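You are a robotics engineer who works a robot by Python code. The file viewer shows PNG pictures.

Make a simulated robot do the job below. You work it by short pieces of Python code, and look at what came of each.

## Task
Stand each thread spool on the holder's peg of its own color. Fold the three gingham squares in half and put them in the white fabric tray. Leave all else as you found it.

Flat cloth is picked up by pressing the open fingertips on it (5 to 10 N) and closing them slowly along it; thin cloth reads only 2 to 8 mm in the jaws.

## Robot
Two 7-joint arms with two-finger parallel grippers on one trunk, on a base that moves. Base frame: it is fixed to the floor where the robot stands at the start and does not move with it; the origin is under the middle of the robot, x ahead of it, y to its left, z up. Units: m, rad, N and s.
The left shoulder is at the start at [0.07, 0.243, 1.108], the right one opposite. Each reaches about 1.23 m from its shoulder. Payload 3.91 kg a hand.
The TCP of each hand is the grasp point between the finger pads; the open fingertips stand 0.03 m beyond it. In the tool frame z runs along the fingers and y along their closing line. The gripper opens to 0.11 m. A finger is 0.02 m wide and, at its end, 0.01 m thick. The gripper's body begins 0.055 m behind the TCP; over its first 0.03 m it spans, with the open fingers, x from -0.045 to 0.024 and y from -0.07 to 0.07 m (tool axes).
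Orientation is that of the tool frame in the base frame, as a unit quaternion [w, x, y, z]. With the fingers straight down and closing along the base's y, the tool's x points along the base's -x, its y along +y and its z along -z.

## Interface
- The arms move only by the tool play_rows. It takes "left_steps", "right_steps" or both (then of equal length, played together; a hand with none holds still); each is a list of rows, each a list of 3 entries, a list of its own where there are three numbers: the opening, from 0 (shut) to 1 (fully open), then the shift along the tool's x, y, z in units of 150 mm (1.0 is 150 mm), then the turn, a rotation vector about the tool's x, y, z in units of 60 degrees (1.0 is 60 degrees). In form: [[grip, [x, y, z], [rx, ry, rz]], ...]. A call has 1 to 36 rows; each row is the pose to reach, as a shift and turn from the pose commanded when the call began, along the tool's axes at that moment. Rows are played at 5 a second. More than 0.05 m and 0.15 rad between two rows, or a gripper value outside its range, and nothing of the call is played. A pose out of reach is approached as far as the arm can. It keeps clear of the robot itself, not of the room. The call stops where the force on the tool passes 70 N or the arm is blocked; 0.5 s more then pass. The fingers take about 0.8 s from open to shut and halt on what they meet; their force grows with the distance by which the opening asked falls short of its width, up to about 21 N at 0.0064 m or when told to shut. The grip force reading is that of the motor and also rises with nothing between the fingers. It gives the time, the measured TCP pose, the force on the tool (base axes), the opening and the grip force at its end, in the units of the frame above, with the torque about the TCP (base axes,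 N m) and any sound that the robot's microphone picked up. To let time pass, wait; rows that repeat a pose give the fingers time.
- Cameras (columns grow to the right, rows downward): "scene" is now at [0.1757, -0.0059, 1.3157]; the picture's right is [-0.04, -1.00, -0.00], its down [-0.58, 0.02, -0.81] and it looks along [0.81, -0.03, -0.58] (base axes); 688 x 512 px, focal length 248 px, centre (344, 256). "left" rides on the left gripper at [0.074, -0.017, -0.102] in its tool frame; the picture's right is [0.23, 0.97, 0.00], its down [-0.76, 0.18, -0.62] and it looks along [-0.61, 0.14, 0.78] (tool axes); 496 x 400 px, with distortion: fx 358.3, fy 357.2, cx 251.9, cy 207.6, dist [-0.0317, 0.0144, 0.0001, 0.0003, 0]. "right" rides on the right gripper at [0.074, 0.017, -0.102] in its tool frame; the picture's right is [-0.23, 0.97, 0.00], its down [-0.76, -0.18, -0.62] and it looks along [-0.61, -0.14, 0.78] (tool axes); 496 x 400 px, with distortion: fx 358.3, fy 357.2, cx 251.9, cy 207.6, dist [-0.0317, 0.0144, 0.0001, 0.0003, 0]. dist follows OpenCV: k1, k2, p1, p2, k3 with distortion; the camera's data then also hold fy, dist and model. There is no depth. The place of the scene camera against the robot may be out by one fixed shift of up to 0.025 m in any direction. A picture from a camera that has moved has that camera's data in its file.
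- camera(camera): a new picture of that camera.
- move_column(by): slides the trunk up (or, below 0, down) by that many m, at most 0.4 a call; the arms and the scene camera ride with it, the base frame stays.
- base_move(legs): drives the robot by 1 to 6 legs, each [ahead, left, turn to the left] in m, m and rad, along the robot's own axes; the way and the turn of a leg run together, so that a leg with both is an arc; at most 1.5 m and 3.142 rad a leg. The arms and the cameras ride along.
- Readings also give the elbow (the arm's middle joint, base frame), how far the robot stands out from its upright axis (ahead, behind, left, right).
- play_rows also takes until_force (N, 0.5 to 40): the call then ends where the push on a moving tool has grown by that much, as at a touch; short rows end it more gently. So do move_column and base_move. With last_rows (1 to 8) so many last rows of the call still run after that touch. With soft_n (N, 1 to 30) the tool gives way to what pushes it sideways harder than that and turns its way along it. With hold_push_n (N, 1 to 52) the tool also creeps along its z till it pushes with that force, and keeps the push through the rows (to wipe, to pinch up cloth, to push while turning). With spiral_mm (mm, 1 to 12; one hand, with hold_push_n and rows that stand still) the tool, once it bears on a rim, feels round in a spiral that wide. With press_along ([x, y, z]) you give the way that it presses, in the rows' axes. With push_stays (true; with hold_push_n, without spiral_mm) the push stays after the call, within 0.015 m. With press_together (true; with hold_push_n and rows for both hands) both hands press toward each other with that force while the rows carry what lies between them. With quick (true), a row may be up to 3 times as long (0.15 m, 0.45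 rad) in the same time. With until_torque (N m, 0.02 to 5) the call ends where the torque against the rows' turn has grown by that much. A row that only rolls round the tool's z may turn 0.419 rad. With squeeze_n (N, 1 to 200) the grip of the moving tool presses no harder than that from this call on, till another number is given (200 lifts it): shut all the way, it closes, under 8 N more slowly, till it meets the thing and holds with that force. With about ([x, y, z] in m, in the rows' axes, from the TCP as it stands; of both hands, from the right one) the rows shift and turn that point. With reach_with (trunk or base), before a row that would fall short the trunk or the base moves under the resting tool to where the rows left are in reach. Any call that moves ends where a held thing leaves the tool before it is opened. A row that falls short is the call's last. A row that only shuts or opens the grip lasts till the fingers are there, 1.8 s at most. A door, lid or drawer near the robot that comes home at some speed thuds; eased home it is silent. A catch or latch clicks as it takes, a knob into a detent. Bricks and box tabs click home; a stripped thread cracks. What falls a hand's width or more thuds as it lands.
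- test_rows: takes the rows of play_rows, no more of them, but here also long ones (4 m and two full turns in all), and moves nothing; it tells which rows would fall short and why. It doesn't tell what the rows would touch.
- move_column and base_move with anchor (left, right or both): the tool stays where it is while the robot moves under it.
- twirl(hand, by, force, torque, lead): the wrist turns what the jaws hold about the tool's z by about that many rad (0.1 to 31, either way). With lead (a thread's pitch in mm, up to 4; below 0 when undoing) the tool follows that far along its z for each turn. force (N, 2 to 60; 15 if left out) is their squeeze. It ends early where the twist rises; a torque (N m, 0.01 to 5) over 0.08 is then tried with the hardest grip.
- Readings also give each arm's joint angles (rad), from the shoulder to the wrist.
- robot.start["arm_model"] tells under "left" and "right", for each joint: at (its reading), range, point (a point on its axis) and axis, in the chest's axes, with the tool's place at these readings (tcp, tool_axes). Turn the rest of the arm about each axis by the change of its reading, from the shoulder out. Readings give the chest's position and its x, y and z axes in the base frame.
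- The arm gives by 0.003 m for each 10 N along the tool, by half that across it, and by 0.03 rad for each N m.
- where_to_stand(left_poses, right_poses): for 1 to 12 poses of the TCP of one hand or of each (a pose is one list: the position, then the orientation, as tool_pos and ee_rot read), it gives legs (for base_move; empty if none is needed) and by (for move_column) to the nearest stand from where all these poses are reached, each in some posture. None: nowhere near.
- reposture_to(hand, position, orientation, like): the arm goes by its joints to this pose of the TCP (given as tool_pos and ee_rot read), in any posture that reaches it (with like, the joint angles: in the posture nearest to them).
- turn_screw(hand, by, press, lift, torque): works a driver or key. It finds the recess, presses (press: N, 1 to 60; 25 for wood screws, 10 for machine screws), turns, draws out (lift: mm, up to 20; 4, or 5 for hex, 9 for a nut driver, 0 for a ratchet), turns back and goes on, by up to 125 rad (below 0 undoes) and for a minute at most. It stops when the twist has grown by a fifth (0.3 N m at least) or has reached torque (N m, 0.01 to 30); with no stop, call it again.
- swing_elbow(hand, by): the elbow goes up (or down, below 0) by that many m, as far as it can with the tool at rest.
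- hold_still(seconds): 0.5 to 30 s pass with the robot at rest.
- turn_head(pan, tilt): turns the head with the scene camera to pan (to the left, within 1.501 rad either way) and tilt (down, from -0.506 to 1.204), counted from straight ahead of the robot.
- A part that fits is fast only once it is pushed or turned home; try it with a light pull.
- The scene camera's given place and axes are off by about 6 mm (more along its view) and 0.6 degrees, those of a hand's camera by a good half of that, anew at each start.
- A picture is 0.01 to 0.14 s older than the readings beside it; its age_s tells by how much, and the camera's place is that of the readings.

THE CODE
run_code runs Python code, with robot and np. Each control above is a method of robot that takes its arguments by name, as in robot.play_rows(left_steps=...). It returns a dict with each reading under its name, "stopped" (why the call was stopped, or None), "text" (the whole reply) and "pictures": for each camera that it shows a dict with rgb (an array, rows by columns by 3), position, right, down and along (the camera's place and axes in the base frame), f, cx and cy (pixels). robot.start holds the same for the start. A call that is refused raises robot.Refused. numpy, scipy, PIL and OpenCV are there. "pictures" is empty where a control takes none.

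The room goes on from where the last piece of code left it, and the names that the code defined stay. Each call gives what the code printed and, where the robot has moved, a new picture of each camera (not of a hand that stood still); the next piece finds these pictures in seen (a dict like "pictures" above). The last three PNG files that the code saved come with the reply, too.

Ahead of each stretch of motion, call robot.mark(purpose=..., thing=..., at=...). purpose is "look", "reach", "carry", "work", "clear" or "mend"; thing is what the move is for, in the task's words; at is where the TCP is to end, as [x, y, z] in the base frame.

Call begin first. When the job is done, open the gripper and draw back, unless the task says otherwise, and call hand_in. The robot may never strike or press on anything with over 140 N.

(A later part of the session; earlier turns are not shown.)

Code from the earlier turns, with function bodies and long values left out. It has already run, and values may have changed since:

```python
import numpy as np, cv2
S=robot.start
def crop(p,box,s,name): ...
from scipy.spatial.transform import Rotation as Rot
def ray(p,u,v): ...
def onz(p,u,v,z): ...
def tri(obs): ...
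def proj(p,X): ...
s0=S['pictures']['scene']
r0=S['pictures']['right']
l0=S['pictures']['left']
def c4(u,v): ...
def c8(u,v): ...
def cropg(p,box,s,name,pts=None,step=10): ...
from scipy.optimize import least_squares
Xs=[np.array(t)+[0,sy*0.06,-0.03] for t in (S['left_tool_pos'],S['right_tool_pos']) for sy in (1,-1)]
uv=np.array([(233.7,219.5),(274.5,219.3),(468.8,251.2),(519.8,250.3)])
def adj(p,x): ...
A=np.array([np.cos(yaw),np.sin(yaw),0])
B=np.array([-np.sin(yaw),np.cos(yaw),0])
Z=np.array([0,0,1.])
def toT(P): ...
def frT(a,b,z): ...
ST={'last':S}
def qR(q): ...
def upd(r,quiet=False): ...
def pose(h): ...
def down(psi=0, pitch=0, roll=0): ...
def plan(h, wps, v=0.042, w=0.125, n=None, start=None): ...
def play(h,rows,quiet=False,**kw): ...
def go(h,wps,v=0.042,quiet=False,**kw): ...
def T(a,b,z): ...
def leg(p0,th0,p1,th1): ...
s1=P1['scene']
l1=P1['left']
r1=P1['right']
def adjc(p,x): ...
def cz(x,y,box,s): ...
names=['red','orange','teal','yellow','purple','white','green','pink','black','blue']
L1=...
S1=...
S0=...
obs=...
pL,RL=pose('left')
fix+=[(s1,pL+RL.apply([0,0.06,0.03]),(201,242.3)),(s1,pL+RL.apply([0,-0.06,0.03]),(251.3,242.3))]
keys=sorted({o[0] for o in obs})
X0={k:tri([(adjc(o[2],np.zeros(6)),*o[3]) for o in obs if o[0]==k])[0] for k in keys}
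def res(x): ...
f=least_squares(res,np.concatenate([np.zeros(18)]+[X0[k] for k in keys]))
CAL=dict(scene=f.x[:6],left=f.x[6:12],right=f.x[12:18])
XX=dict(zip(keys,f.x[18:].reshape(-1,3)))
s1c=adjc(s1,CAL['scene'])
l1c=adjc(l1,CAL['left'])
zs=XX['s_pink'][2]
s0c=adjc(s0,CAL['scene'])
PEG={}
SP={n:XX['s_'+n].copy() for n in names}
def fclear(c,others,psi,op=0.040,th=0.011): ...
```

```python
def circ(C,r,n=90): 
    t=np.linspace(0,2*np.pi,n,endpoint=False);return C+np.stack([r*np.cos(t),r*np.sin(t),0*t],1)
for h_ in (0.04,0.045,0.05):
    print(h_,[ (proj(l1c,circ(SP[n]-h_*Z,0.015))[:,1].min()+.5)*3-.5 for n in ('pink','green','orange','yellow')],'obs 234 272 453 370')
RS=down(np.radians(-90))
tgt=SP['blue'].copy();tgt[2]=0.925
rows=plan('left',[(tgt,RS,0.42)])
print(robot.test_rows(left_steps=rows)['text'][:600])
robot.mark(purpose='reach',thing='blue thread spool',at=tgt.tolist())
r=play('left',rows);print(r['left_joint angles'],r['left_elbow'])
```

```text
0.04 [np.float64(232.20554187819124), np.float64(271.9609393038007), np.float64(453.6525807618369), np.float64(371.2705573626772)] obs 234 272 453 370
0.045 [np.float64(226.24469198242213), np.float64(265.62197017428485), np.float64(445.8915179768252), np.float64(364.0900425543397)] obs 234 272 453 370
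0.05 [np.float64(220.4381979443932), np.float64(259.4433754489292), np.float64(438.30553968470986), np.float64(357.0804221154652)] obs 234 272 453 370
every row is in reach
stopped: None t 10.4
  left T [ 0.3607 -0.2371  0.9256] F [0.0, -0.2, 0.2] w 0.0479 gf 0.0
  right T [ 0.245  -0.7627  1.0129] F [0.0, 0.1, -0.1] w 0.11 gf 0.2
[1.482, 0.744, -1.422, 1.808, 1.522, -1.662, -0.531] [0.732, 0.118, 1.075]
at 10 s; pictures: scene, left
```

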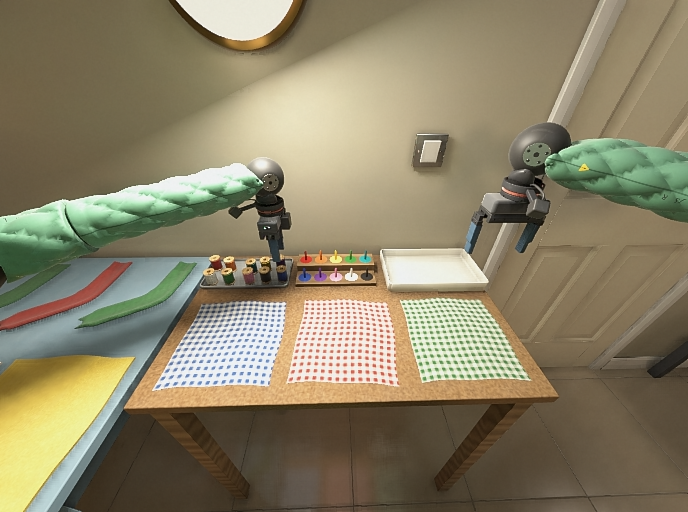

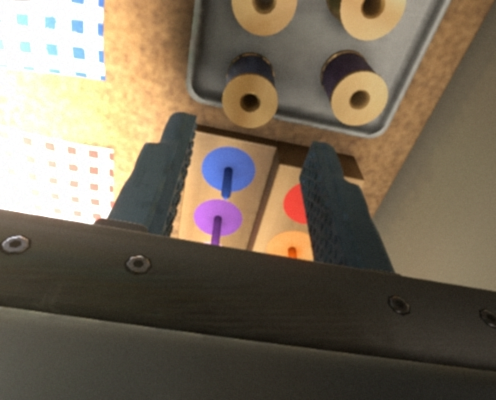

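```python
l2=seen['left'];s2=seen['scene'];pose2=pose('left')
l2c=adjc(l2,CAL['left'])
pts=list(proj(l2c,[SP[n] for n in names]))+list(proj(l2c,[PEG[n] for n in names]))+list(proj(l2c,[XX['t_blue']]))
cropg(l2,(160,0,420,150),5,'a.png',pts)
cropg(l2,(160,120,380,270),5,'b.png',pts)
```

```text
at 10 s; pictures: a.png, b.png
```

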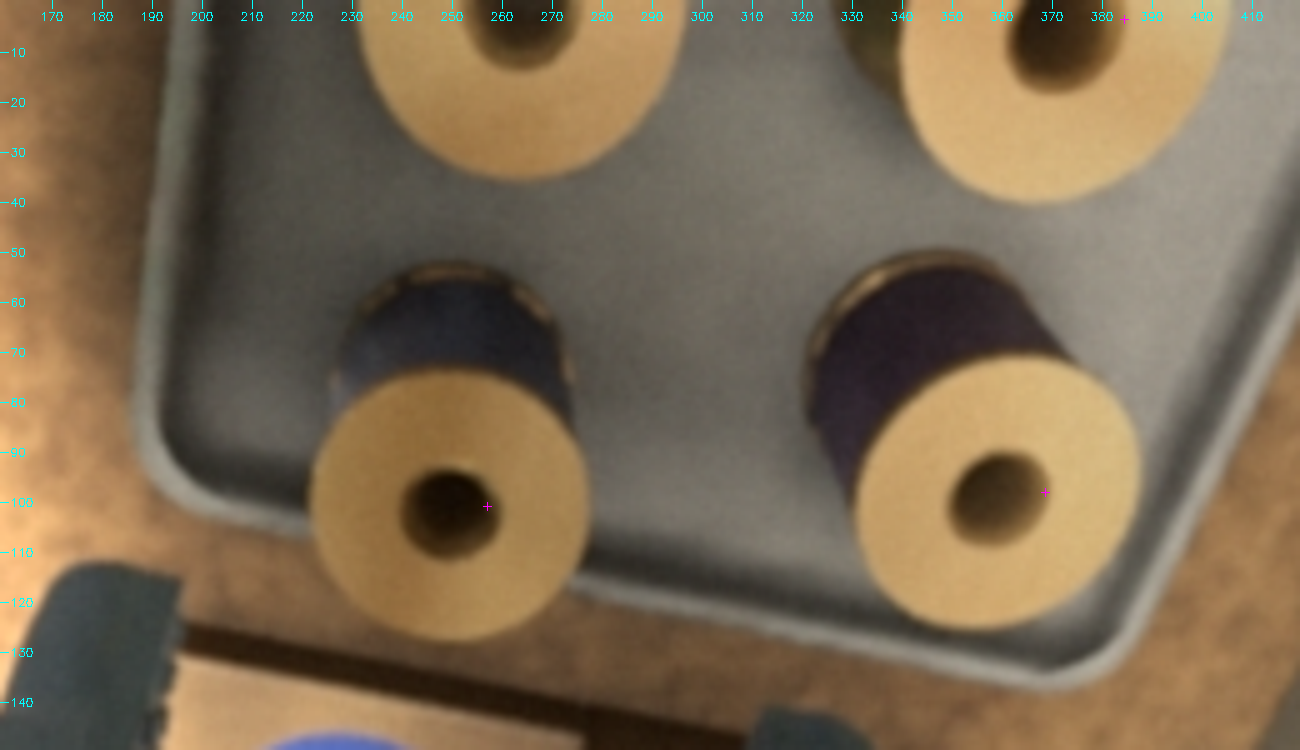

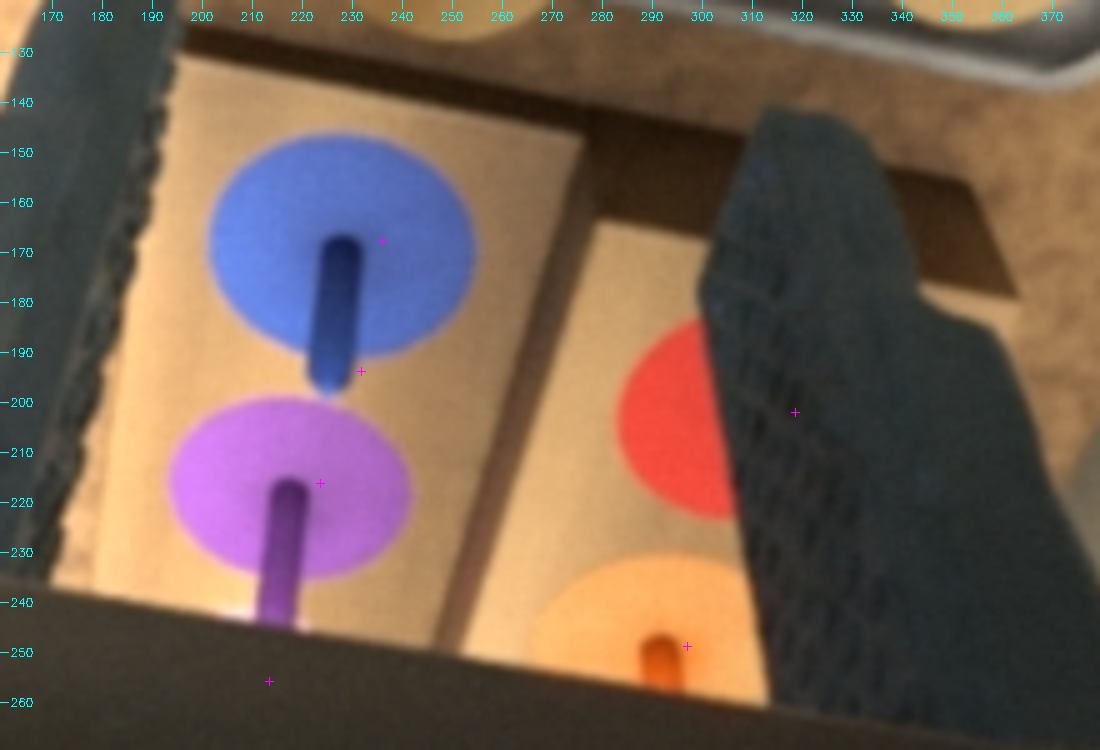

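```python
from scipy.ndimage import map_coordinates, gaussian_filter
def onzN(p,UV,z):
    UV=np.asarray(UV,float).reshape(-1,1,2)
    if 'dist' in p:
        K=np.array([[p['f'],0,p['cx']],[0,p['fy'],p['cy']],[0,0,1]]);xy=cv2.undistortPoints(UV,K,np.array(p['dist']))[:,0]
    else: xy=(UV[:,0]-[p['cx'],p['cy']])/p['f']
    d=p['along']+xy[:,:1]*p['right']+xy[:,1:]*p['down']
    return p['position']+d*((z-p['position'][2])/d[:,2:3])
def fitcirc(p,C,r,win=0.002,freer=True,mask=None,sign=0,it=3):
    img=gaussian_filter(p['rgb'].astype(float),(0.7,0.7,0));C=np.array(C,float)
    t=np.linspace(0,2*np.pi,90,endpoint=False);U=np.stack([np.cos(t),np.sin(t),0*t],1)
    for k in range(it):
        rr=r+np.linspace(-win,win,33);Pts=C+U[:,None,:]*rr[None,:,None];uv=proj(p,Pts.reshape(-1,3))
        val=np.stack([map_coordinates(img[...,c],[uv[:,1],uv[:,0]],order=3,mode='nearest') for c in range(3)],1).reshape(90,33,3)
        g=np.gradient(val,axis=1);m=np.linalg.norm(g,axis=2) if sign==0 else sign*g.sum(2)
        i=m.argmax(1);st=m.max(1);uvv=uv.reshape(90,33,2)[np.arange(90),i]
        ok=(i>0)&(i<32)&(st>0.2*np.percentile(st,75))&(uvv[:,0]>1)&(uvv[:,1]>1)&(uvv[:,0]<img.shape[1]-2)
        if mask is not None: ok&=mask(uvv)
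        E=Pts[np.arange(90),i][ok]
        ff=least_squares(lambda x:np.linalg.norm(E[:,:2]-x[:2],axis=1)-(x[2] if freer else r),[C[0],C[1],r],loss='cauchy',f_scale=0.00015)
        C[:2]=ff.x[:2]
        if freer:r=ff.x[2]
        win=max(win*0.7,0.0012)
    inl=(abs(ff.fun)<0.0003).sum()
    return C,r,inl,proj(p,C)[0]
ZS=0.845
M={}
for n,u in dict(blue=(249.5,102.3),purple=(359.3,99.5),black=(264,1),yellow=(372.5,6)).items():
    c=onz(l2c,*u,ZS);a_=fitcirc(l2c,c,0.015);b_=fitcirc(l2c,c,0.0053,sign=1);print(n,a_[1:],b_[1:]);M[n]=(a_[3]+b_[3])/2
for n,u in dict(blue=(228,170),purple=(217.5,218)).items():
    a_=fitcirc(l2c,onz(l2c,*u,0.8115),0.018);print('disc',n,a_[1:]);M['d'+n]=a_[3]
a_=fitcirc(l1c,onz(l1c,29.5,59,0.8115),0.018);print(a_[1:]);M['d1blue']=a_[3]
for n in names:
    if n=='blue': continue
    b_=fitcirc(l1c,onz(l1c,*cz(*L1[n],(0,0),3),ZS),0.0053,sign=1);print(n,b_[1:],cz(*L1[n],(0,0),3));M['1'+n]=b_[3]
cropg(l0,(60,80,140,160),8,'a.png');cropg(l0,(345,140,425,220),8,'b.png')
cropg(l2,(150,100,360,200),6,'c.png')
```

```text
blue (np.float64(0.0150367296194481), np.int64(90), array([249.4625, 101.8127])) (np.float64(0.005078583327808185), np.int64(76), array([249.2489, 102.6876]))
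purple (np.float64(0.015066796218911055), np.int64(87), array([358.9542,  99.4458])) (np.float64(0.0052225829145540045), np.int64(90), array([359.3008,  99.5785]))
black (np.float64(0.014905009073508035), np.int64(45), array([263.8633,   0.3068])) (np.float64(0.005346894058491066), np.int64(43), array([263.877 ,   0.6746]))
yellow (np.float64(0.014872807250724025), np.int64(49), array([372.4658,   5.5399])) (np.float64(0.005248910554141352), np.int64(54), array([372.712 ,   5.7627]))
disc blue (np.float64(0.019267276212549603), np.int64(85), array([228.0236, 169.9351]))
disc purple (np.float64(0.019428993647508382), np.int64(80), array([217.5596, 218.0368]))
(np.float64(0.018428159032678273), np.int64(75), array([29.7794, 59.0011]))
red (np.float64(0.004927745229749941), np.int64(90), array([341.5607, 205.2204])) [341.6667 205.    ]
orange (np.float64(0.004848341067163519), np.int64(89), array([296.3495, 188.1188])) [296. 188.]
teal (np.float64(0.004964572025085726), np.int64(90), array([222.7547, 162.2248])) [223. 162.]
yellow (np.float64(0.004603992356403066), np.int64(90), array([172.4733, 160.4913])) [172.6667 160.6667]
purple (np.float64(0.004195136069895084), np.int64(90), array([120.0927, 161.7199])) [120.     161.6667]
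white (np.float64(0.005114427820596747), np.int64(90), array([362.058 , 140.5643])) [362.     140.6667]
green (np.float64(0.005087826394833565), np.int64(90), array([303.0362, 127.8117])) [303.     127.3333]
pink (np.float64(0.004938752035130825), np.int64(90), array([229.9896, 114.2662])) [230.3333 114.    ]
black (np.float64(0.004536913045438982), np.int64(90), array([167.0928, 103.4683])) [167.     103.3333]
at 10 s; pictures: a.png, b.png, c.png
```

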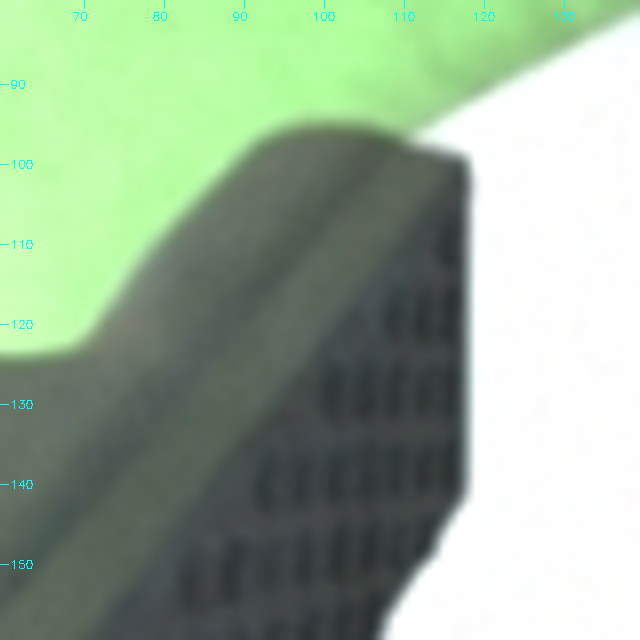

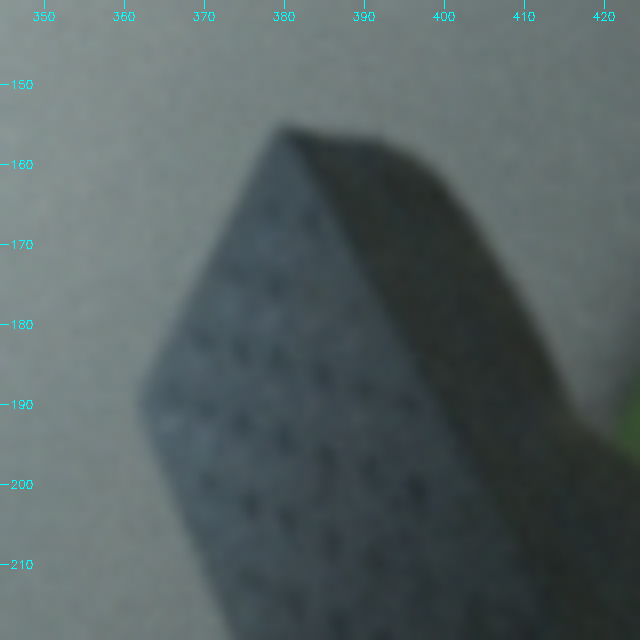

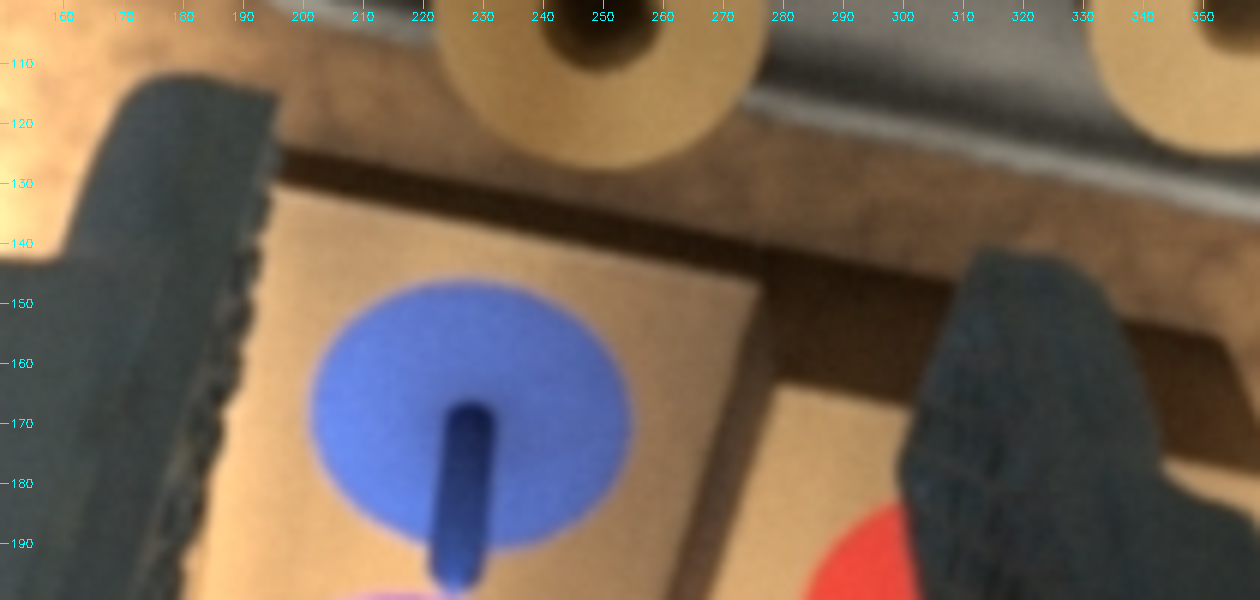

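```python
obs=[o for o in obs if not (o[0][0]=='s' and o[1]=='left' and o[0]!='s_blue') and not (o[0]=='b_blue' and o[1]=='left') and not (o[0]=='s_blue' and o[1]=='left')]
obs+=[('s_'+n,'left',l1,M['1'+n],0.4) for n in names if n!='blue']+[('s_blue','left',l1,(101,93.3),1.0)]
obs+=[('s_'+n,'left',l2,M[n],0.4) for n in ('blue','purple','black','yellow')]
obs+=[('b_blue','left',l1,M['d1blue'],0.5),('b_blue','left',l2,M['dblue'],0.4),('b_purple','left',l2,M['dpurple'],.4),('b_purple','scene',s1,cz(781,253,(190,235),6),.5),('t_blue','left',l2,(225.3,195.5),1.5)]
obs+=[('c_bfr','left',l2,(105,80.5),1),('c_bfr','scene',s1,(285.5,302.5),1),('c_rfl','left',l2,(114,147),1),('c_rfl','scene',s1,(305.3,301.5),1)]
p0L=(np.array(S['left_tool_pos']),qR(S['left_ee_rot']))
def camtool(p,ps):
    q=dict(p);Ri=ps[1].inv();q['position']=Ri.apply(p['position']-ps[0])
    for k in ('right','down','along'): q[k]=Ri.apply(p[k])
    return q
ltool=camtool(l0,p0L);print(ltool['position'],ltool['right'],ltool['along'],camtool(l2,pose2)['position'],camtool(l2,pose2)['along'])
fing=[(1,-1,0,(118,99)),(-1,-1,0,(118,141)),(1,1,0,(379.5,155)),(-1,1,0,(362,190)),(1,-1,1,(195.5,115.5)),(1,1,1,(312,140.5)),(-1,1,1,(299.3,177))]
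def bundle(x0=None):
    keys=sorted({o[0] for o in obs})
    X0={k:XX[k] if k in XX else tri([(adjc(o[2],CAL[o[1]]),*o[3]) for o in obs if o[0]==k])[0] for k in keys}
    def res(x):
        C=dict(scene=x[:6],left=x[6:12],right=x[12:18]);X=dict(zip(keys,x[22:].reshape(-1,3)));r=[]
        cache={}
        for k,c,p,u,s in obs:
            if id(p) not in cache: cache[id(p)]=adjc(p,C[c])
            r+=list((proj(cache[id(p)],X[k])[0]-u)/s)
        for p,P,u in fix: r+=list((proj(adjc(p,C['scene']),P)[0]-u)/0.7)
        lt=adjc(ltool,C['left'])
        for sx_,sy,i,u in fing: r+=list((proj(lt,[sx_*(0.01+x[18]),sy*([0.055,0.0235][i]+x[20+i]),0.03+x[19]])[0]-u)/1.0)
        r+=list(x[18:22]/[0.001,0.001,0.0007,0.001])
        r+=list(x[:3]/0.018)+list(x[3:6]/0.007)+list(x[6:9]/0.003)+list(x[9:12]/0.005)+list(x[12:15]/0.003)+list(x[15:18]/0.005)
        zs=np.array([X['s_'+n][2] for n in names]);r+=list((zs-zs.mean())/0.0003)
        zs=np.array([X[k][2] for k in keys if k[0]=='c']);r+=list((zs-zs.mean())/0.001)
        r+=[(X['b_blue'][2]-X['b_purple'][2])/0.0003]
        return np.array(r)
    f=least_squares(res,np.concatenate([CAL['scene'],CAL['left'],CAL['right'],np.zeros(4)]+[X0[k] for k in keys]),loss='soft_l1',f_scale=2)
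    print(f.x[:22],np.sqrt((f.fun**2).mean()),abs(f.fun).max())
    for i,o in enumerate(obs):
        if abs(f.fun[2*i:2*i+2]).max()>2: print('out',o[0],o[1],f.fun[2*i:2*i+2]*o[4])
    n0=2*len(obs)+2*len(fix);print('fing',f.fun[n0:n0+14])
    CAL.update(scene=f.x[:6],left=f.x[6:12],right=f.x[12:18]);XX.update(dict(zip(keys,f.x[22:].reshape(-1,3))))
    for k in keys: print(k,toT(XX[k]))
bundle()
```

```text
[ 0.0749 -0.0175 -0.1012] [ 0.2275  0.9738 -0.0002] [-0.607   0.1418  0.7819] [ 0.0741 -0.018  -0.1011] [-0.6066  0.1411  0.7824]
[-0.0138 -0.0048  0.0258 -0.0038  0.0054 -0.0071  0.0018  0.0045 -0.0041  0.0029 -0.0072  0.0001 -0.003   0.0028  0.001  -0.0027 -0.0031 -0.0002
 -0.0004  0.0002  0.001   0.0015] 0.502724715357801 2.685832709108971
fing [ 0.1509  0.4688  0.1584  0.5907  0.084  -0.082  -0.2088 -0.4224  0.2187  0.162   0.2974 -0.0975 -0.5955  0.0413]
b_blue [ 0.3573 -0.3031  0.8145]
b_purple [ 0.3571 -0.3498  0.8145]
b_red [ 0.4173 -0.3036  0.8371]
c_bfl [ 0.2654 -0.0327  0.7997]
c_bfr [ 0.2672 -0.2619  0.7994]
c_bnr [ 0.0416 -0.2632  0.799 ]
c_gfr [ 0.2702 -0.8059  0.7991]
c_rfl [ 0.2721 -0.3119  0.799 ]
c_rnl [ 0.0478 -0.298   0.7992]
s_black [ 0.3551 -0.1884  0.8465]
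s_blue [ 0.359  -0.2374  0.8464]
s_green [ 0.3502 -0.0818  0.8464]
s_orange [ 0.4074 -0.0688  0.8464]
s_pink [ 0.3526 -0.1402  0.8464]
s_purple [ 0.4161 -0.2228  0.8465]
s_red [ 0.4161 -0.0221  0.8464]
s_teal [ 0.3964 -0.1377  0.8464]
s_white [ 0.3496 -0.0315  0.8464]
s_yellow [ 0.4045 -0.1794  0.8465]
t_blue [ 0.357  -0.3024  0.8463]
t_red [ 0.4165 -0.303   0.8667]
tr_fr [ 0.4878 -0.8397  0.8233]
tr_nr [ 0.3097 -0.8383  0.8271]
at 10 s; pictures: none, as the robot has not moved
```

```python
SP={n:XX['s_'+n].copy() for n in names};ZS=0.8464;ZG=ZS+0.015
l2c=adjc(l2,CAL['left']);s1c=adjc(s1,CAL['scene']);l1c=adjc(l1,CAL['left'])
print('step edge',toT(onz(l2c,279,163.5,0.837)),toT(onz(l2c,252,250,0.837)))
def shutrows(rows,g=0.0,n=2):
    return rows+[[g,rows[-1][1],rows[-1][2]] for _ in range(n)]
tgt=SP['blue'].copy();tgt[2]=ZG
robot.mark(purpose='reach',thing='blue thread spool',at=tgt.tolist())
mid=tgt.copy();mid[2]=0.885
rows=plan('left',[(mid,RS,0.40),(tgt,RS,0.38,0.6)],v=0.03)
r=play('left',shutrows(rows,0.0,1),squeeze_n=15)
print(r['text'])
```

```text
step edge [ 0.3867 -0.2767  0.837 ] [ 0.3869 -0.3567  0.837 ]
stopped: None t 12.4
  left T [ 0.3589 -0.237   0.8612] F [0.2, -0.3, 0.6] w 0.0283 gf 13.5
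  right T [ 0.2449 -0.7629  1.0124] F [-0.2, 0.1, -0.1] w 0.11 gf 0.1
clock: 12.4
left_tool_pos: [1.0825, -0.245, 0.8612]
left_ee_rot: [-0.002, 0.65, 0.76, 0.005]
left_ft_force: [0.2, -0.3, 0.6]
left_ft_torque: [0.01, -0.02, 0.0]
left_gripper_width: 0.0283
left_grip_force: 13.5
left_joint angles: [1.426, 0.744, -1.47, 1.81, 1.452, -1.597, -0.525]
left_elbow: [0.729, 0.118, 1.049]
right_tool_pos: [1.0522, -0.7822, 1.0124]
right_ee_rot: [-0.001, -0.084, 0.996, 0.001]
right_ft_force: [-0.2, 0.1, -0.1]
right_ft_torque: [-0.01, -0.03, 0.0]
right_gripper_width: 0.11
right_grip_force: 0.1
right_joint angles: [1.676, 1.169, -1.485, 2.07, -1.454, 1.705, -2.231]
right_elbow: [0.776, -1.2, 1.136]
left joints allow a turn about the tool's z of: [2.443, -3.491]
trunk travel left (down, up): [-0.553, 0.387]
robot x, y, heading: [0.345, -0.5422, 0.167]
stands out: [0.83, 0.27, 0.66, 0.81]
chest position: [0.3551, -0.5375, 1.106]
chest axes: [[0.9858, 0.1676, -0.0091], [-0.1676, 0.9858, 0.0014], [0.0092, 0.0001, 1.0]]
head pan, tilt: [-0.04, 0.613]
at 12 s; pictures: scene, left
```

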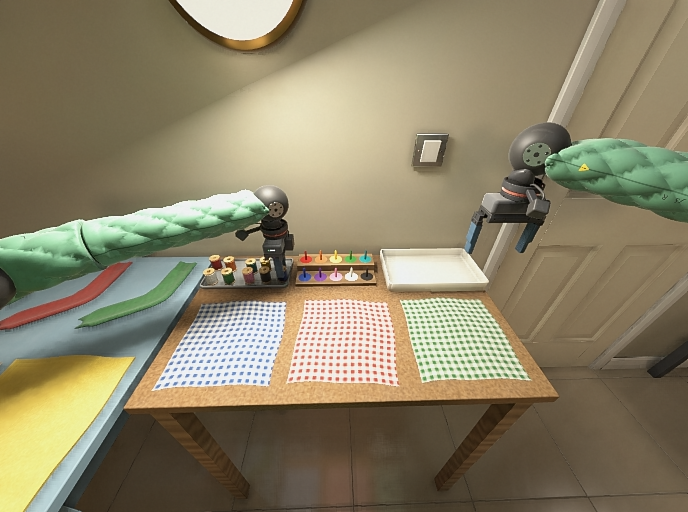

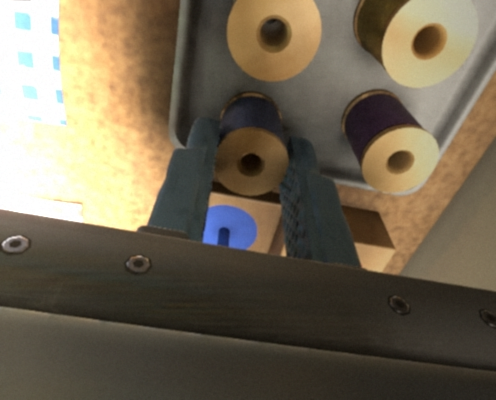

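```python
l3=seen['left'];l3c=adjc(l3,CAL['left']);pose3=pose('left')
def spoolfit(pc,C,verbose=True):
    b_=fitcirc(pc,C,0.0052,win=0.003,sign=1);a_=fitcirc(pc,b_[0],0.015,win=0.0015)
    if verbose: print('  rim',toT(a_[0]),round(a_[1],5),a_[2],'hole',toT(b_[0]),round(b_[1],5),b_[2])
    return a_,b_
for n in ('blue','black','yellow','purple'):
    print(n,toT(SP[n]));a_,b_=spoolfit(l3c,SP[n])
    if n!='blue': obs.append(('s_'+n,'left',l3,(a_[3]+b_[3])/2,0.4))
    else: ub=(a_[3]+b_[3])/2
a_=fitcirc(l3c,XX['b_blue'],0.019,mask=lambda u:(u[:,0]>212)&(u[:,1]<240));print(toT(a_[0]),a_[1:])
obs.append(('b_blue','left',l3,a_[3],0.7))
bundle()
l3c=adjc(l3,CAL['left']);print(toT(onz(l3c,*ub,XX['s_blue'][2])),toT(pose3[0]))
cropg(l3,(170,70,350,260),5,'a.png')
```

```text
blue [ 0.359  -0.2374  0.8464]
  rim [ 0.3585 -0.2363  0.8464] 0.01511 39 hole [ 0.3586 -0.2367  0.8464] 0.00523 68
black [ 0.3551 -0.1884  0.8465]
  rim [ 0.3552 -0.1879  0.8465] 0.01493 65 hole [ 0.3555 -0.1883  0.8465] 0.00509 60
yellow [ 0.4045 -0.1794  0.8465]
  rim [ 0.4042 -0.1787  0.8465] 0.01494 61 hole [ 0.4044 -0.1788  0.8465] 0.00539 86
purple [ 0.4161 -0.2228  0.8465]
  rim [ 0.4159 -0.2221  0.8465] 0.01499 63 hole [ 0.416  -0.2221  0.8465] 0.00539 84
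[ 0.3575 -0.3019  0.8145] (np.float64(0.019015625480797865), np.int64(33), array([223.8162, 230.7399]))
[-0.0124 -0.0055  0.0255 -0.0053  0.0037 -0.0075  0.0011  0.0053 -0.0043  0.0068 -0.0036 -0.0004 -0.0032  0.0026  0.0012 -0.0026 -0.0034 -0.0004
 -0.0004 -0.0002  0.001   0.0014] 0.5377778232986274 2.74653747309746
fing [ 0.4975  0.2103  0.3021  0.2955  0.272   0.104  -0.001  -0.3386  0.7042  0.0746  0.5742 -0.0156 -0.3635  0.0347]
b_blue [ 0.3576 -0.3035  0.8133]
b_purple [ 0.3574 -0.3503  0.8133]
b_red [ 0.4175 -0.3036  0.8363]
c_bfl [ 0.2646 -0.0323  0.7993]
c_bfr [ 0.2671 -0.2621  0.799 ]
c_bnr [ 0.0414 -0.2635  0.7986]
c_gfr [ 0.2701 -0.8062  0.7987]
c_rfl [ 0.2721 -0.312   0.7985]
c_rnl [ 0.0476 -0.2983  0.7987]
s_black [ 0.3551 -0.1885  0.8458]
s_blue [ 0.359  -0.2377  0.8457]
s_green [ 0.35   -0.0814  0.8458]
s_orange [ 0.4072 -0.0682  0.8458]
s_pink [ 0.3525 -0.14    0.8458]
s_purple [ 0.4165 -0.2227  0.8458]
s_red [ 0.4159 -0.0215  0.8458]
s_teal [ 0.3963 -0.1374  0.8458]
s_white [ 0.3493 -0.0308  0.8458]
s_yellow [ 0.4047 -0.1791  0.8457]
t_blue [ 0.3572 -0.3025  0.8458]
t_red [ 0.4168 -0.303   0.8659]
tr_fr [ 0.4887 -0.8403  0.8221]
tr_nr [ 0.3095 -0.8386  0.8269]
[ 0.3585 -0.2372  0.8457] [ 0.3589 -0.237   0.8612]
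at 12 s; pictures: a.png
```

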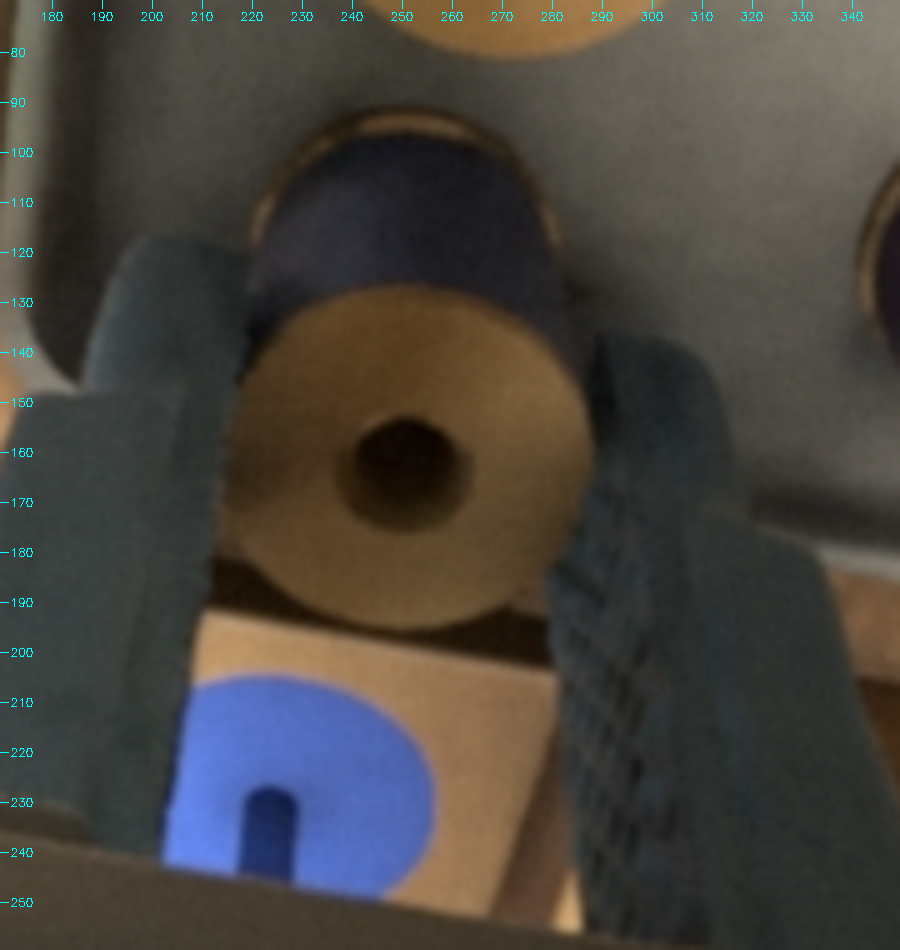

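```python
SP={n:XX['s_'+n].copy() for n in names};ZS=0.8458;ZG=ZS+0.015;ZF=0.8133;ZB=0.8363
PEG['blue']=XX['b_blue'].copy();PEG['purple']=XX['b_purple'].copy();PEG['red']=XX['b_red'].copy()
def withz(P,z): P=np.array(P,float);P[2]=z;return P
def LC(): return adjc(seen['left'],CAL['left'])
p,_=pose('left');tgt=withz(PEG['blue'],ZF+0.098)
robot.mark(purpose='carry',thing='blue thread spool',at=withz(PEG['blue'],ZF+0.055).tolist())
r=go('left',[(withz(p,0.895),RS,0),(withz((p+tgt)/2,0.918),RS,0),(tgt,RS,0)],v=0.03)
```

```text
stopped: None t 14.8
  left T [ 0.3585 -0.3031  0.9118] F [0.1, -0.1, -0.3] w 0.028 gf 13.4
  right T [ 0.245  -0.7628  1.0123] F [0.0, 0.0, 0.0] w 0.11 gf 0.0
at 15 s; pictures: scene, left
```

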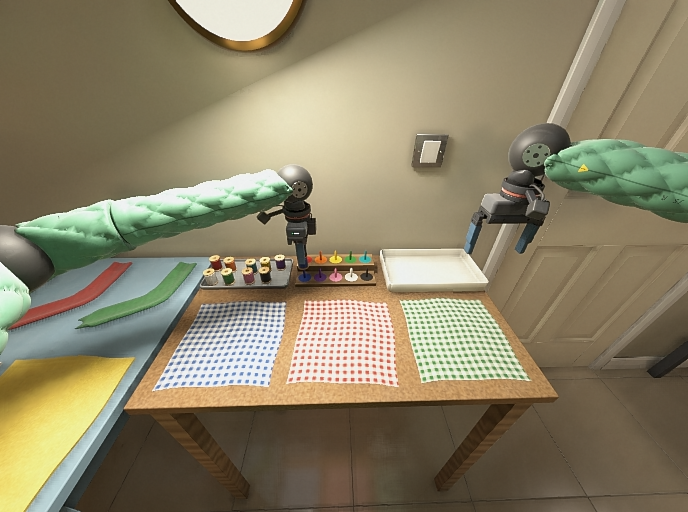

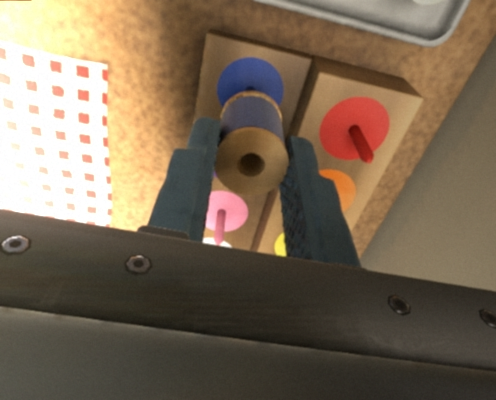

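```python
def held(pc,verbose=True):
    p,R=pose('left');C=p+R.apply([0,0,0.015])
    a_,b_=spoolfit(pc,C,verbose);return (a_[0]+b_[0])/2
def bottomfit(pc,top):
    # near rim of the spool's bottom flange
    C=top-0.040*Z;c=proj(pc,C)[0]
    a_=fitcirc(pc,C,0.015,win=0.0015,freer=False,mask=lambda u:u[:,1]<c[1]-6);return a_
l4=seen['left'];pc=LC();top=held(pc);bt=bottomfit(pc,top);print('bottom',toT(bt[0]),bt[2])
d=fitcirc(pc,PEG['blue'],0.0193,mask=lambda u:u[:,1]<100);print('blue',toT(d[0]),d[1:])
d2=fitcirc(pc,PEG['red'],0.0193);print('red',toT(d2[0]),d2[1:])
d3=fitcirc(pc,withz(PEG['pink'],ZF)-0.003*A,0.0193,win=0.003,mask=lambda u:u[:,0]>214);print('pink',toT(d3[0]),d3[1:])
cropg(l4,(180,40,410,250),5,'a.png',list(proj(pc,circ(top-0.04*Z,0.015,24)))+list(proj(pc,circ(d[0],d[1],24))))
```

```text
rim [ 0.3576 -0.3022  0.8968] 0.01529 41 hole [ 0.358  -0.3033  0.8968] 0.0054 81
bottom [ 0.3577 -0.3028  0.8568] 39
blue [ 0.3575 -0.3043  0.8133] (np.float64(0.019363010492753425), np.int64(53), array([249.8234,  91.156 ]))
red [ 0.417  -0.3037  0.8363] (np.float64(0.019220815640155854), np.int64(85), array([353.6852, 129.6484]))
pink [ 0.3576 -0.398   0.8133] (np.float64(0.019672649497391375), np.int64(47), array([221.0086, 211.76  ]))
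at 15 s; pictures: a.png
```

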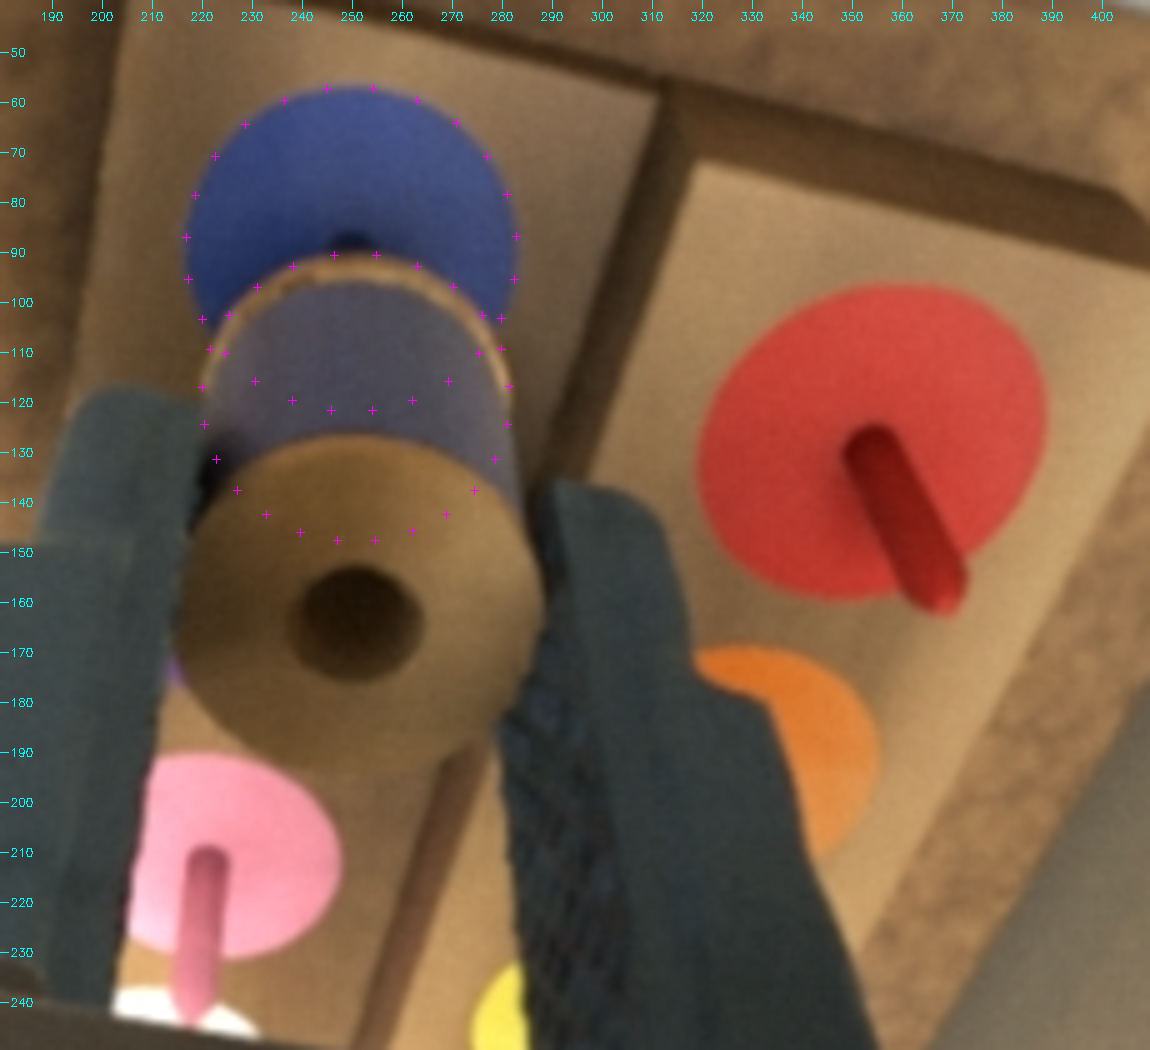

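```python
def lower(dxy,zb,force=4):
    p,_=pose('left');q=p+withz(dxy,0)
    rows=plan('left',[(withz(q,p[2]-0.008),RS,0),(withz(q,zb+0.055-0.0015),RS,0)],v=0.012)
    r=play('left',rows,True,until_force=force)
    print('lower:',r['stopped'],'t',r['clock'],toT(r['left_tool_pos']),'gap mm',round(1000*(r['left_tool_pos'][2]-zb-0.055),1),r['left_ft_force'],r['left_gripper_width'])
    return r
r=lower(-0.001*B,ZF);print(r['text'][:300])
```

```text
lower: stopped in row 6 (left hand): the force on the tool changed by as much as was asked; the commanded pose now lies on the row's line, as far along as the tool got t 17.4 [ 0.359  -0.3038  0.8693] gap mm 1.0 [-0.2, -0.5, 1.4] 0.028
clock: 17.4
left_tool_pos: [1.0931, -0.3109, 0.8693]
left_ee_rot: [-0.002, 0.65, 0.76, -0.004]
left_ft_force: [-0.2, -0.5, 1.4]
left_ft_torque: [0.02, -0.02, 0.0]
left_gripper_width: 0.028
left_grip_force: 13.3
left_joint angles: [1.426, 0.641, -1.457, 1.78, 1.463, -1.616, -0.452]
left_elbow: [0.769
at 17 s; pictures: scene, left
```

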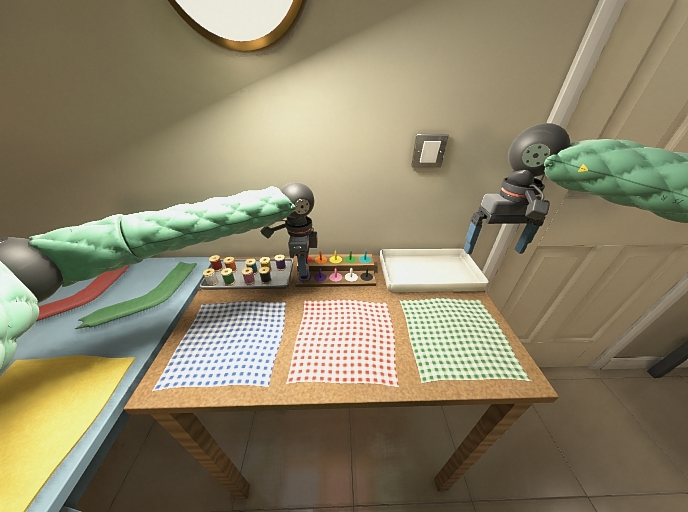

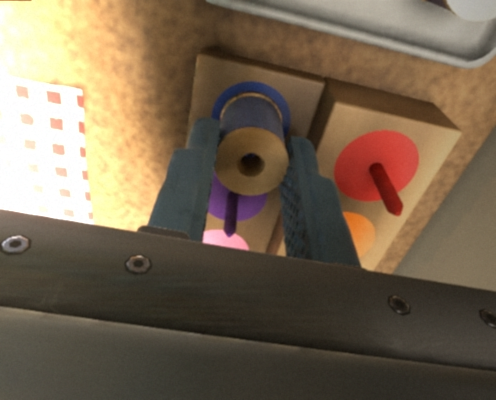

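```python
def release(n,g=0.37):
    p,_=pose('left');robot.mark(purpose='clear',thing=n+' thread spool',at=p.tolist())
    return play('left',[[g,[0,0,0],[0,0,0]]],True)
def pick(n,R=None,zc=0.905,g=0.38):
    R=RS if R is None else R
    p,R0=pose('left');tgt=withz(SP[n],ZG)
    robot.mark(purpose='reach',thing=n+' thread spool',at=tgt.tolist())
    z1=max(p[2]+0.022,0.89)
    wps=[(withz(p,z1),R0,g,0.8),(withz(p*0.6+tgt*0.4,max(zc+0.01,z1+0.015)),R0*Rot.from_rotvec(0.45*(R0.inv()*R).as_rotvec()),g),(withz(tgt,0.89),R,g),(tgt,R,g,0.5)]
    r=play('left',shutrows(plan('left',wps,v=0.036),0.0,1),True,squeeze_n=15)
    print('pick',n,r['stopped'],'t',r['clock'],toT(r['left_tool_pos']),r['left_ft_force'],r['left_gripper_width'])
    return r
def carry(n,via=None):
    p,R0=pose('left');zb=PEG[n][2];tgt=withz(PEG[n],zb+0.098)
    robot.mark(purpose='carry',thing=n+' thread spool',at=withz(PEG[n],zb+0.055).tolist())
    if via is None: via=[withz(p,0.908),withz((p+tgt)/2,max(tgt[2],0.925)+0.006)]
    wps=[(via[0],R0,0)]+[(v_,R0*Rot.from_rotvec(0.6*(R0.inv()*RS).as_rotvec()),0) for v_ in via[1:]]+[(tgt,RS,0)]
    r=go('left',wps,v=0.036,quiet=True)
    print('carry',n,r['stopped'],'t',r['clock'],toT(r['left_tool_pos']),r['left_ft_force'],r['left_gripper_width'])
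    return r
def measure(n,pic=None):
    pc=adjc(pic or robot.camera(camera='left')['pictures']['left'],CAL['left'])
    top=held(pc,False);bt=bottomfit(pc,top)
    c=proj(pc,PEG[n])[0]
    d=fitcirc(pc,PEG[n],0.0193,win=0.003,freer=False,mask=lambda u:u[:,1]<c[1]+9)
    print('top',toT(top),'bottom',toT(bt[0]),bt[2],'disc',toT(d[0]),d[2],'prior',toT(PEG[n]))
    cropg(pc,(180,30,410,250),4,'a.png',list(proj(pc,circ(bt[0],0.015,24)))+list(proj(pc,circ(d[0],d[1],24))))
    return pc,top,bt,d
pc=LC();d=fitcirc(pc,PEG['purple'],0.0193,mask=lambda u:(u[:,1]>198));print(toT(d[0]),d[1:])
release('blue');r=pick('purple')
if r['stopped'] is None and 0.026<r['left_gripper_width']<0.031:
    p,_=pose('left')
    r=carry('purple',via=[withz(p,0.905),T(0.372,-0.275,0.928)])
    m=measure('purple')
```

```text
[ 0.3579 -0.35    0.8133] (np.float64(0.019204434770289835), np.int64(32), array([232.5564, 195.0209]))
pick purple None t 20.7 [ 0.4164 -0.2228  0.8613] [-0.1, -0.5, 0.9] 0.0291
carry purple None t 22.8 [ 0.3573 -0.3506  0.9104] [0.2, 0.0, 0.1] 0.0291
top [ 0.3569 -0.3499  0.8954] bottom [ 0.3565 -0.3494  0.8554] 31 disc [ 0.358  -0.3507  0.8133] 50 prior [ 0.3574 -0.3503  0.8133]
at 23 s; pictures: scene, left, a.png
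```

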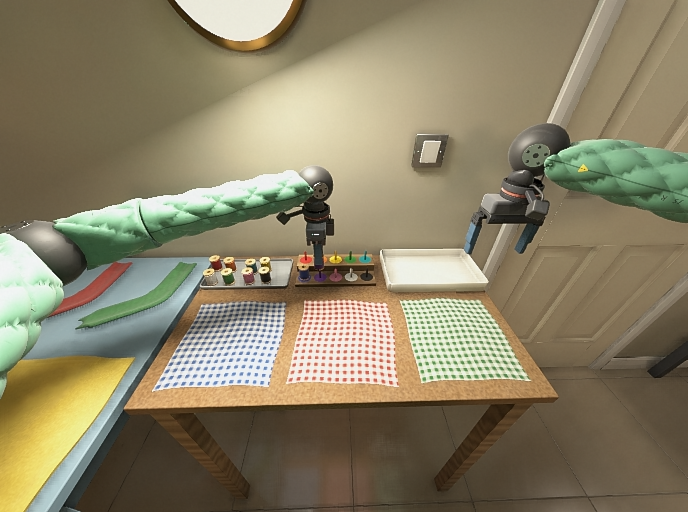

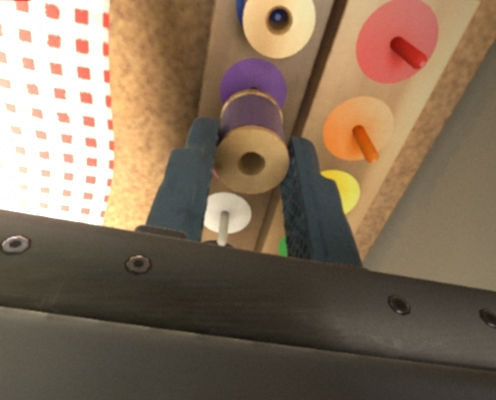

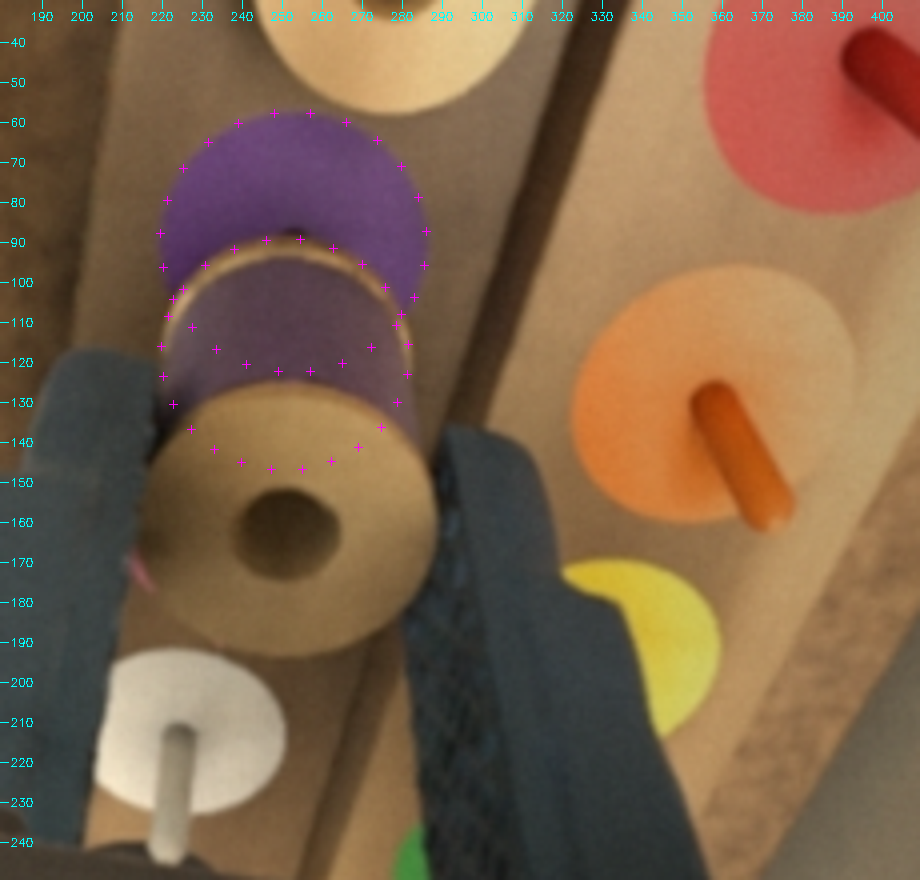

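```python
def others(pc,lst):
    for n,mask in lst:
        d=fitcirc(pc,PEG[n],0.0193,win=0.004,freer=False,mask=mask);print('  peg',n,toT(d[0]),d[2])
        if d[2]>35: PEG[n]=d[0]
for i,n in enumerate(['blue','purple','pink','white','black']): PEG[n]=T(0.3576,-0.3037-0.047*i,ZF)
for i,n in enumerate(['red','orange','yellow','green','teal']): PEG[n]=T(0.4172,-0.3037-0.047*i,ZB)
pc,top,bt,d=m
others(pc,[('white',lambda u:u[:,0]>212),('red',None),('orange',None)])
def seat(n,m):
    pc,top,bt,d=m
    e=(0.7*d[0]+0.3*PEG[n])-(0.6*bt[0]+0.4*top)
    assert np.linalg.norm(e[:2])<0.004,e
    r=lower(e,PEG[n][2]);g=r['left_tool_pos'][2]-PEG[n][2]-0.055
    return abs(g)<0.003
def cycle(prev,n,psi=-90,via=None):
    release(prev);r=pick(n,down(np.radians(psi)))
    assert r['stopped'] is None and 0.026<r['left_gripper_width']<0.031
    r=carry(n,via);assert r['stopped'] is None
    return measure(n)
if seat('purple',m): m=cycle('purple','pink',-133)
```

```text
peg white [ 0.3584 -0.4442  0.8133] 44
  peg red [ 0.4173 -0.3037  0.8363] 77
  peg orange [ 0.4173 -0.3503  0.8363] 76
lower: None t 24.8 [ 0.359  -0.3513  0.8692] gap mm 0.9 [0.2, 0.8, 3.1] 0.0291
pick pink None t 29.0 [ 0.3518 -0.1394  0.8613] [0.1, -0.3, 0.1] 0.028
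carry pink None t 31.7 [ 0.3568 -0.3974  0.9107] [0.1, -0.1, -0.3] 0.028
top [ 0.3562 -0.3972  0.8957] bottom [ 0.3563 -0.3963  0.8557] 30 disc [ 0.3579 -0.3974  0.8133] 53 prior [ 0.3576 -0.3977  0.8133]
at 32 s; pictures: scene, left, a.png
```

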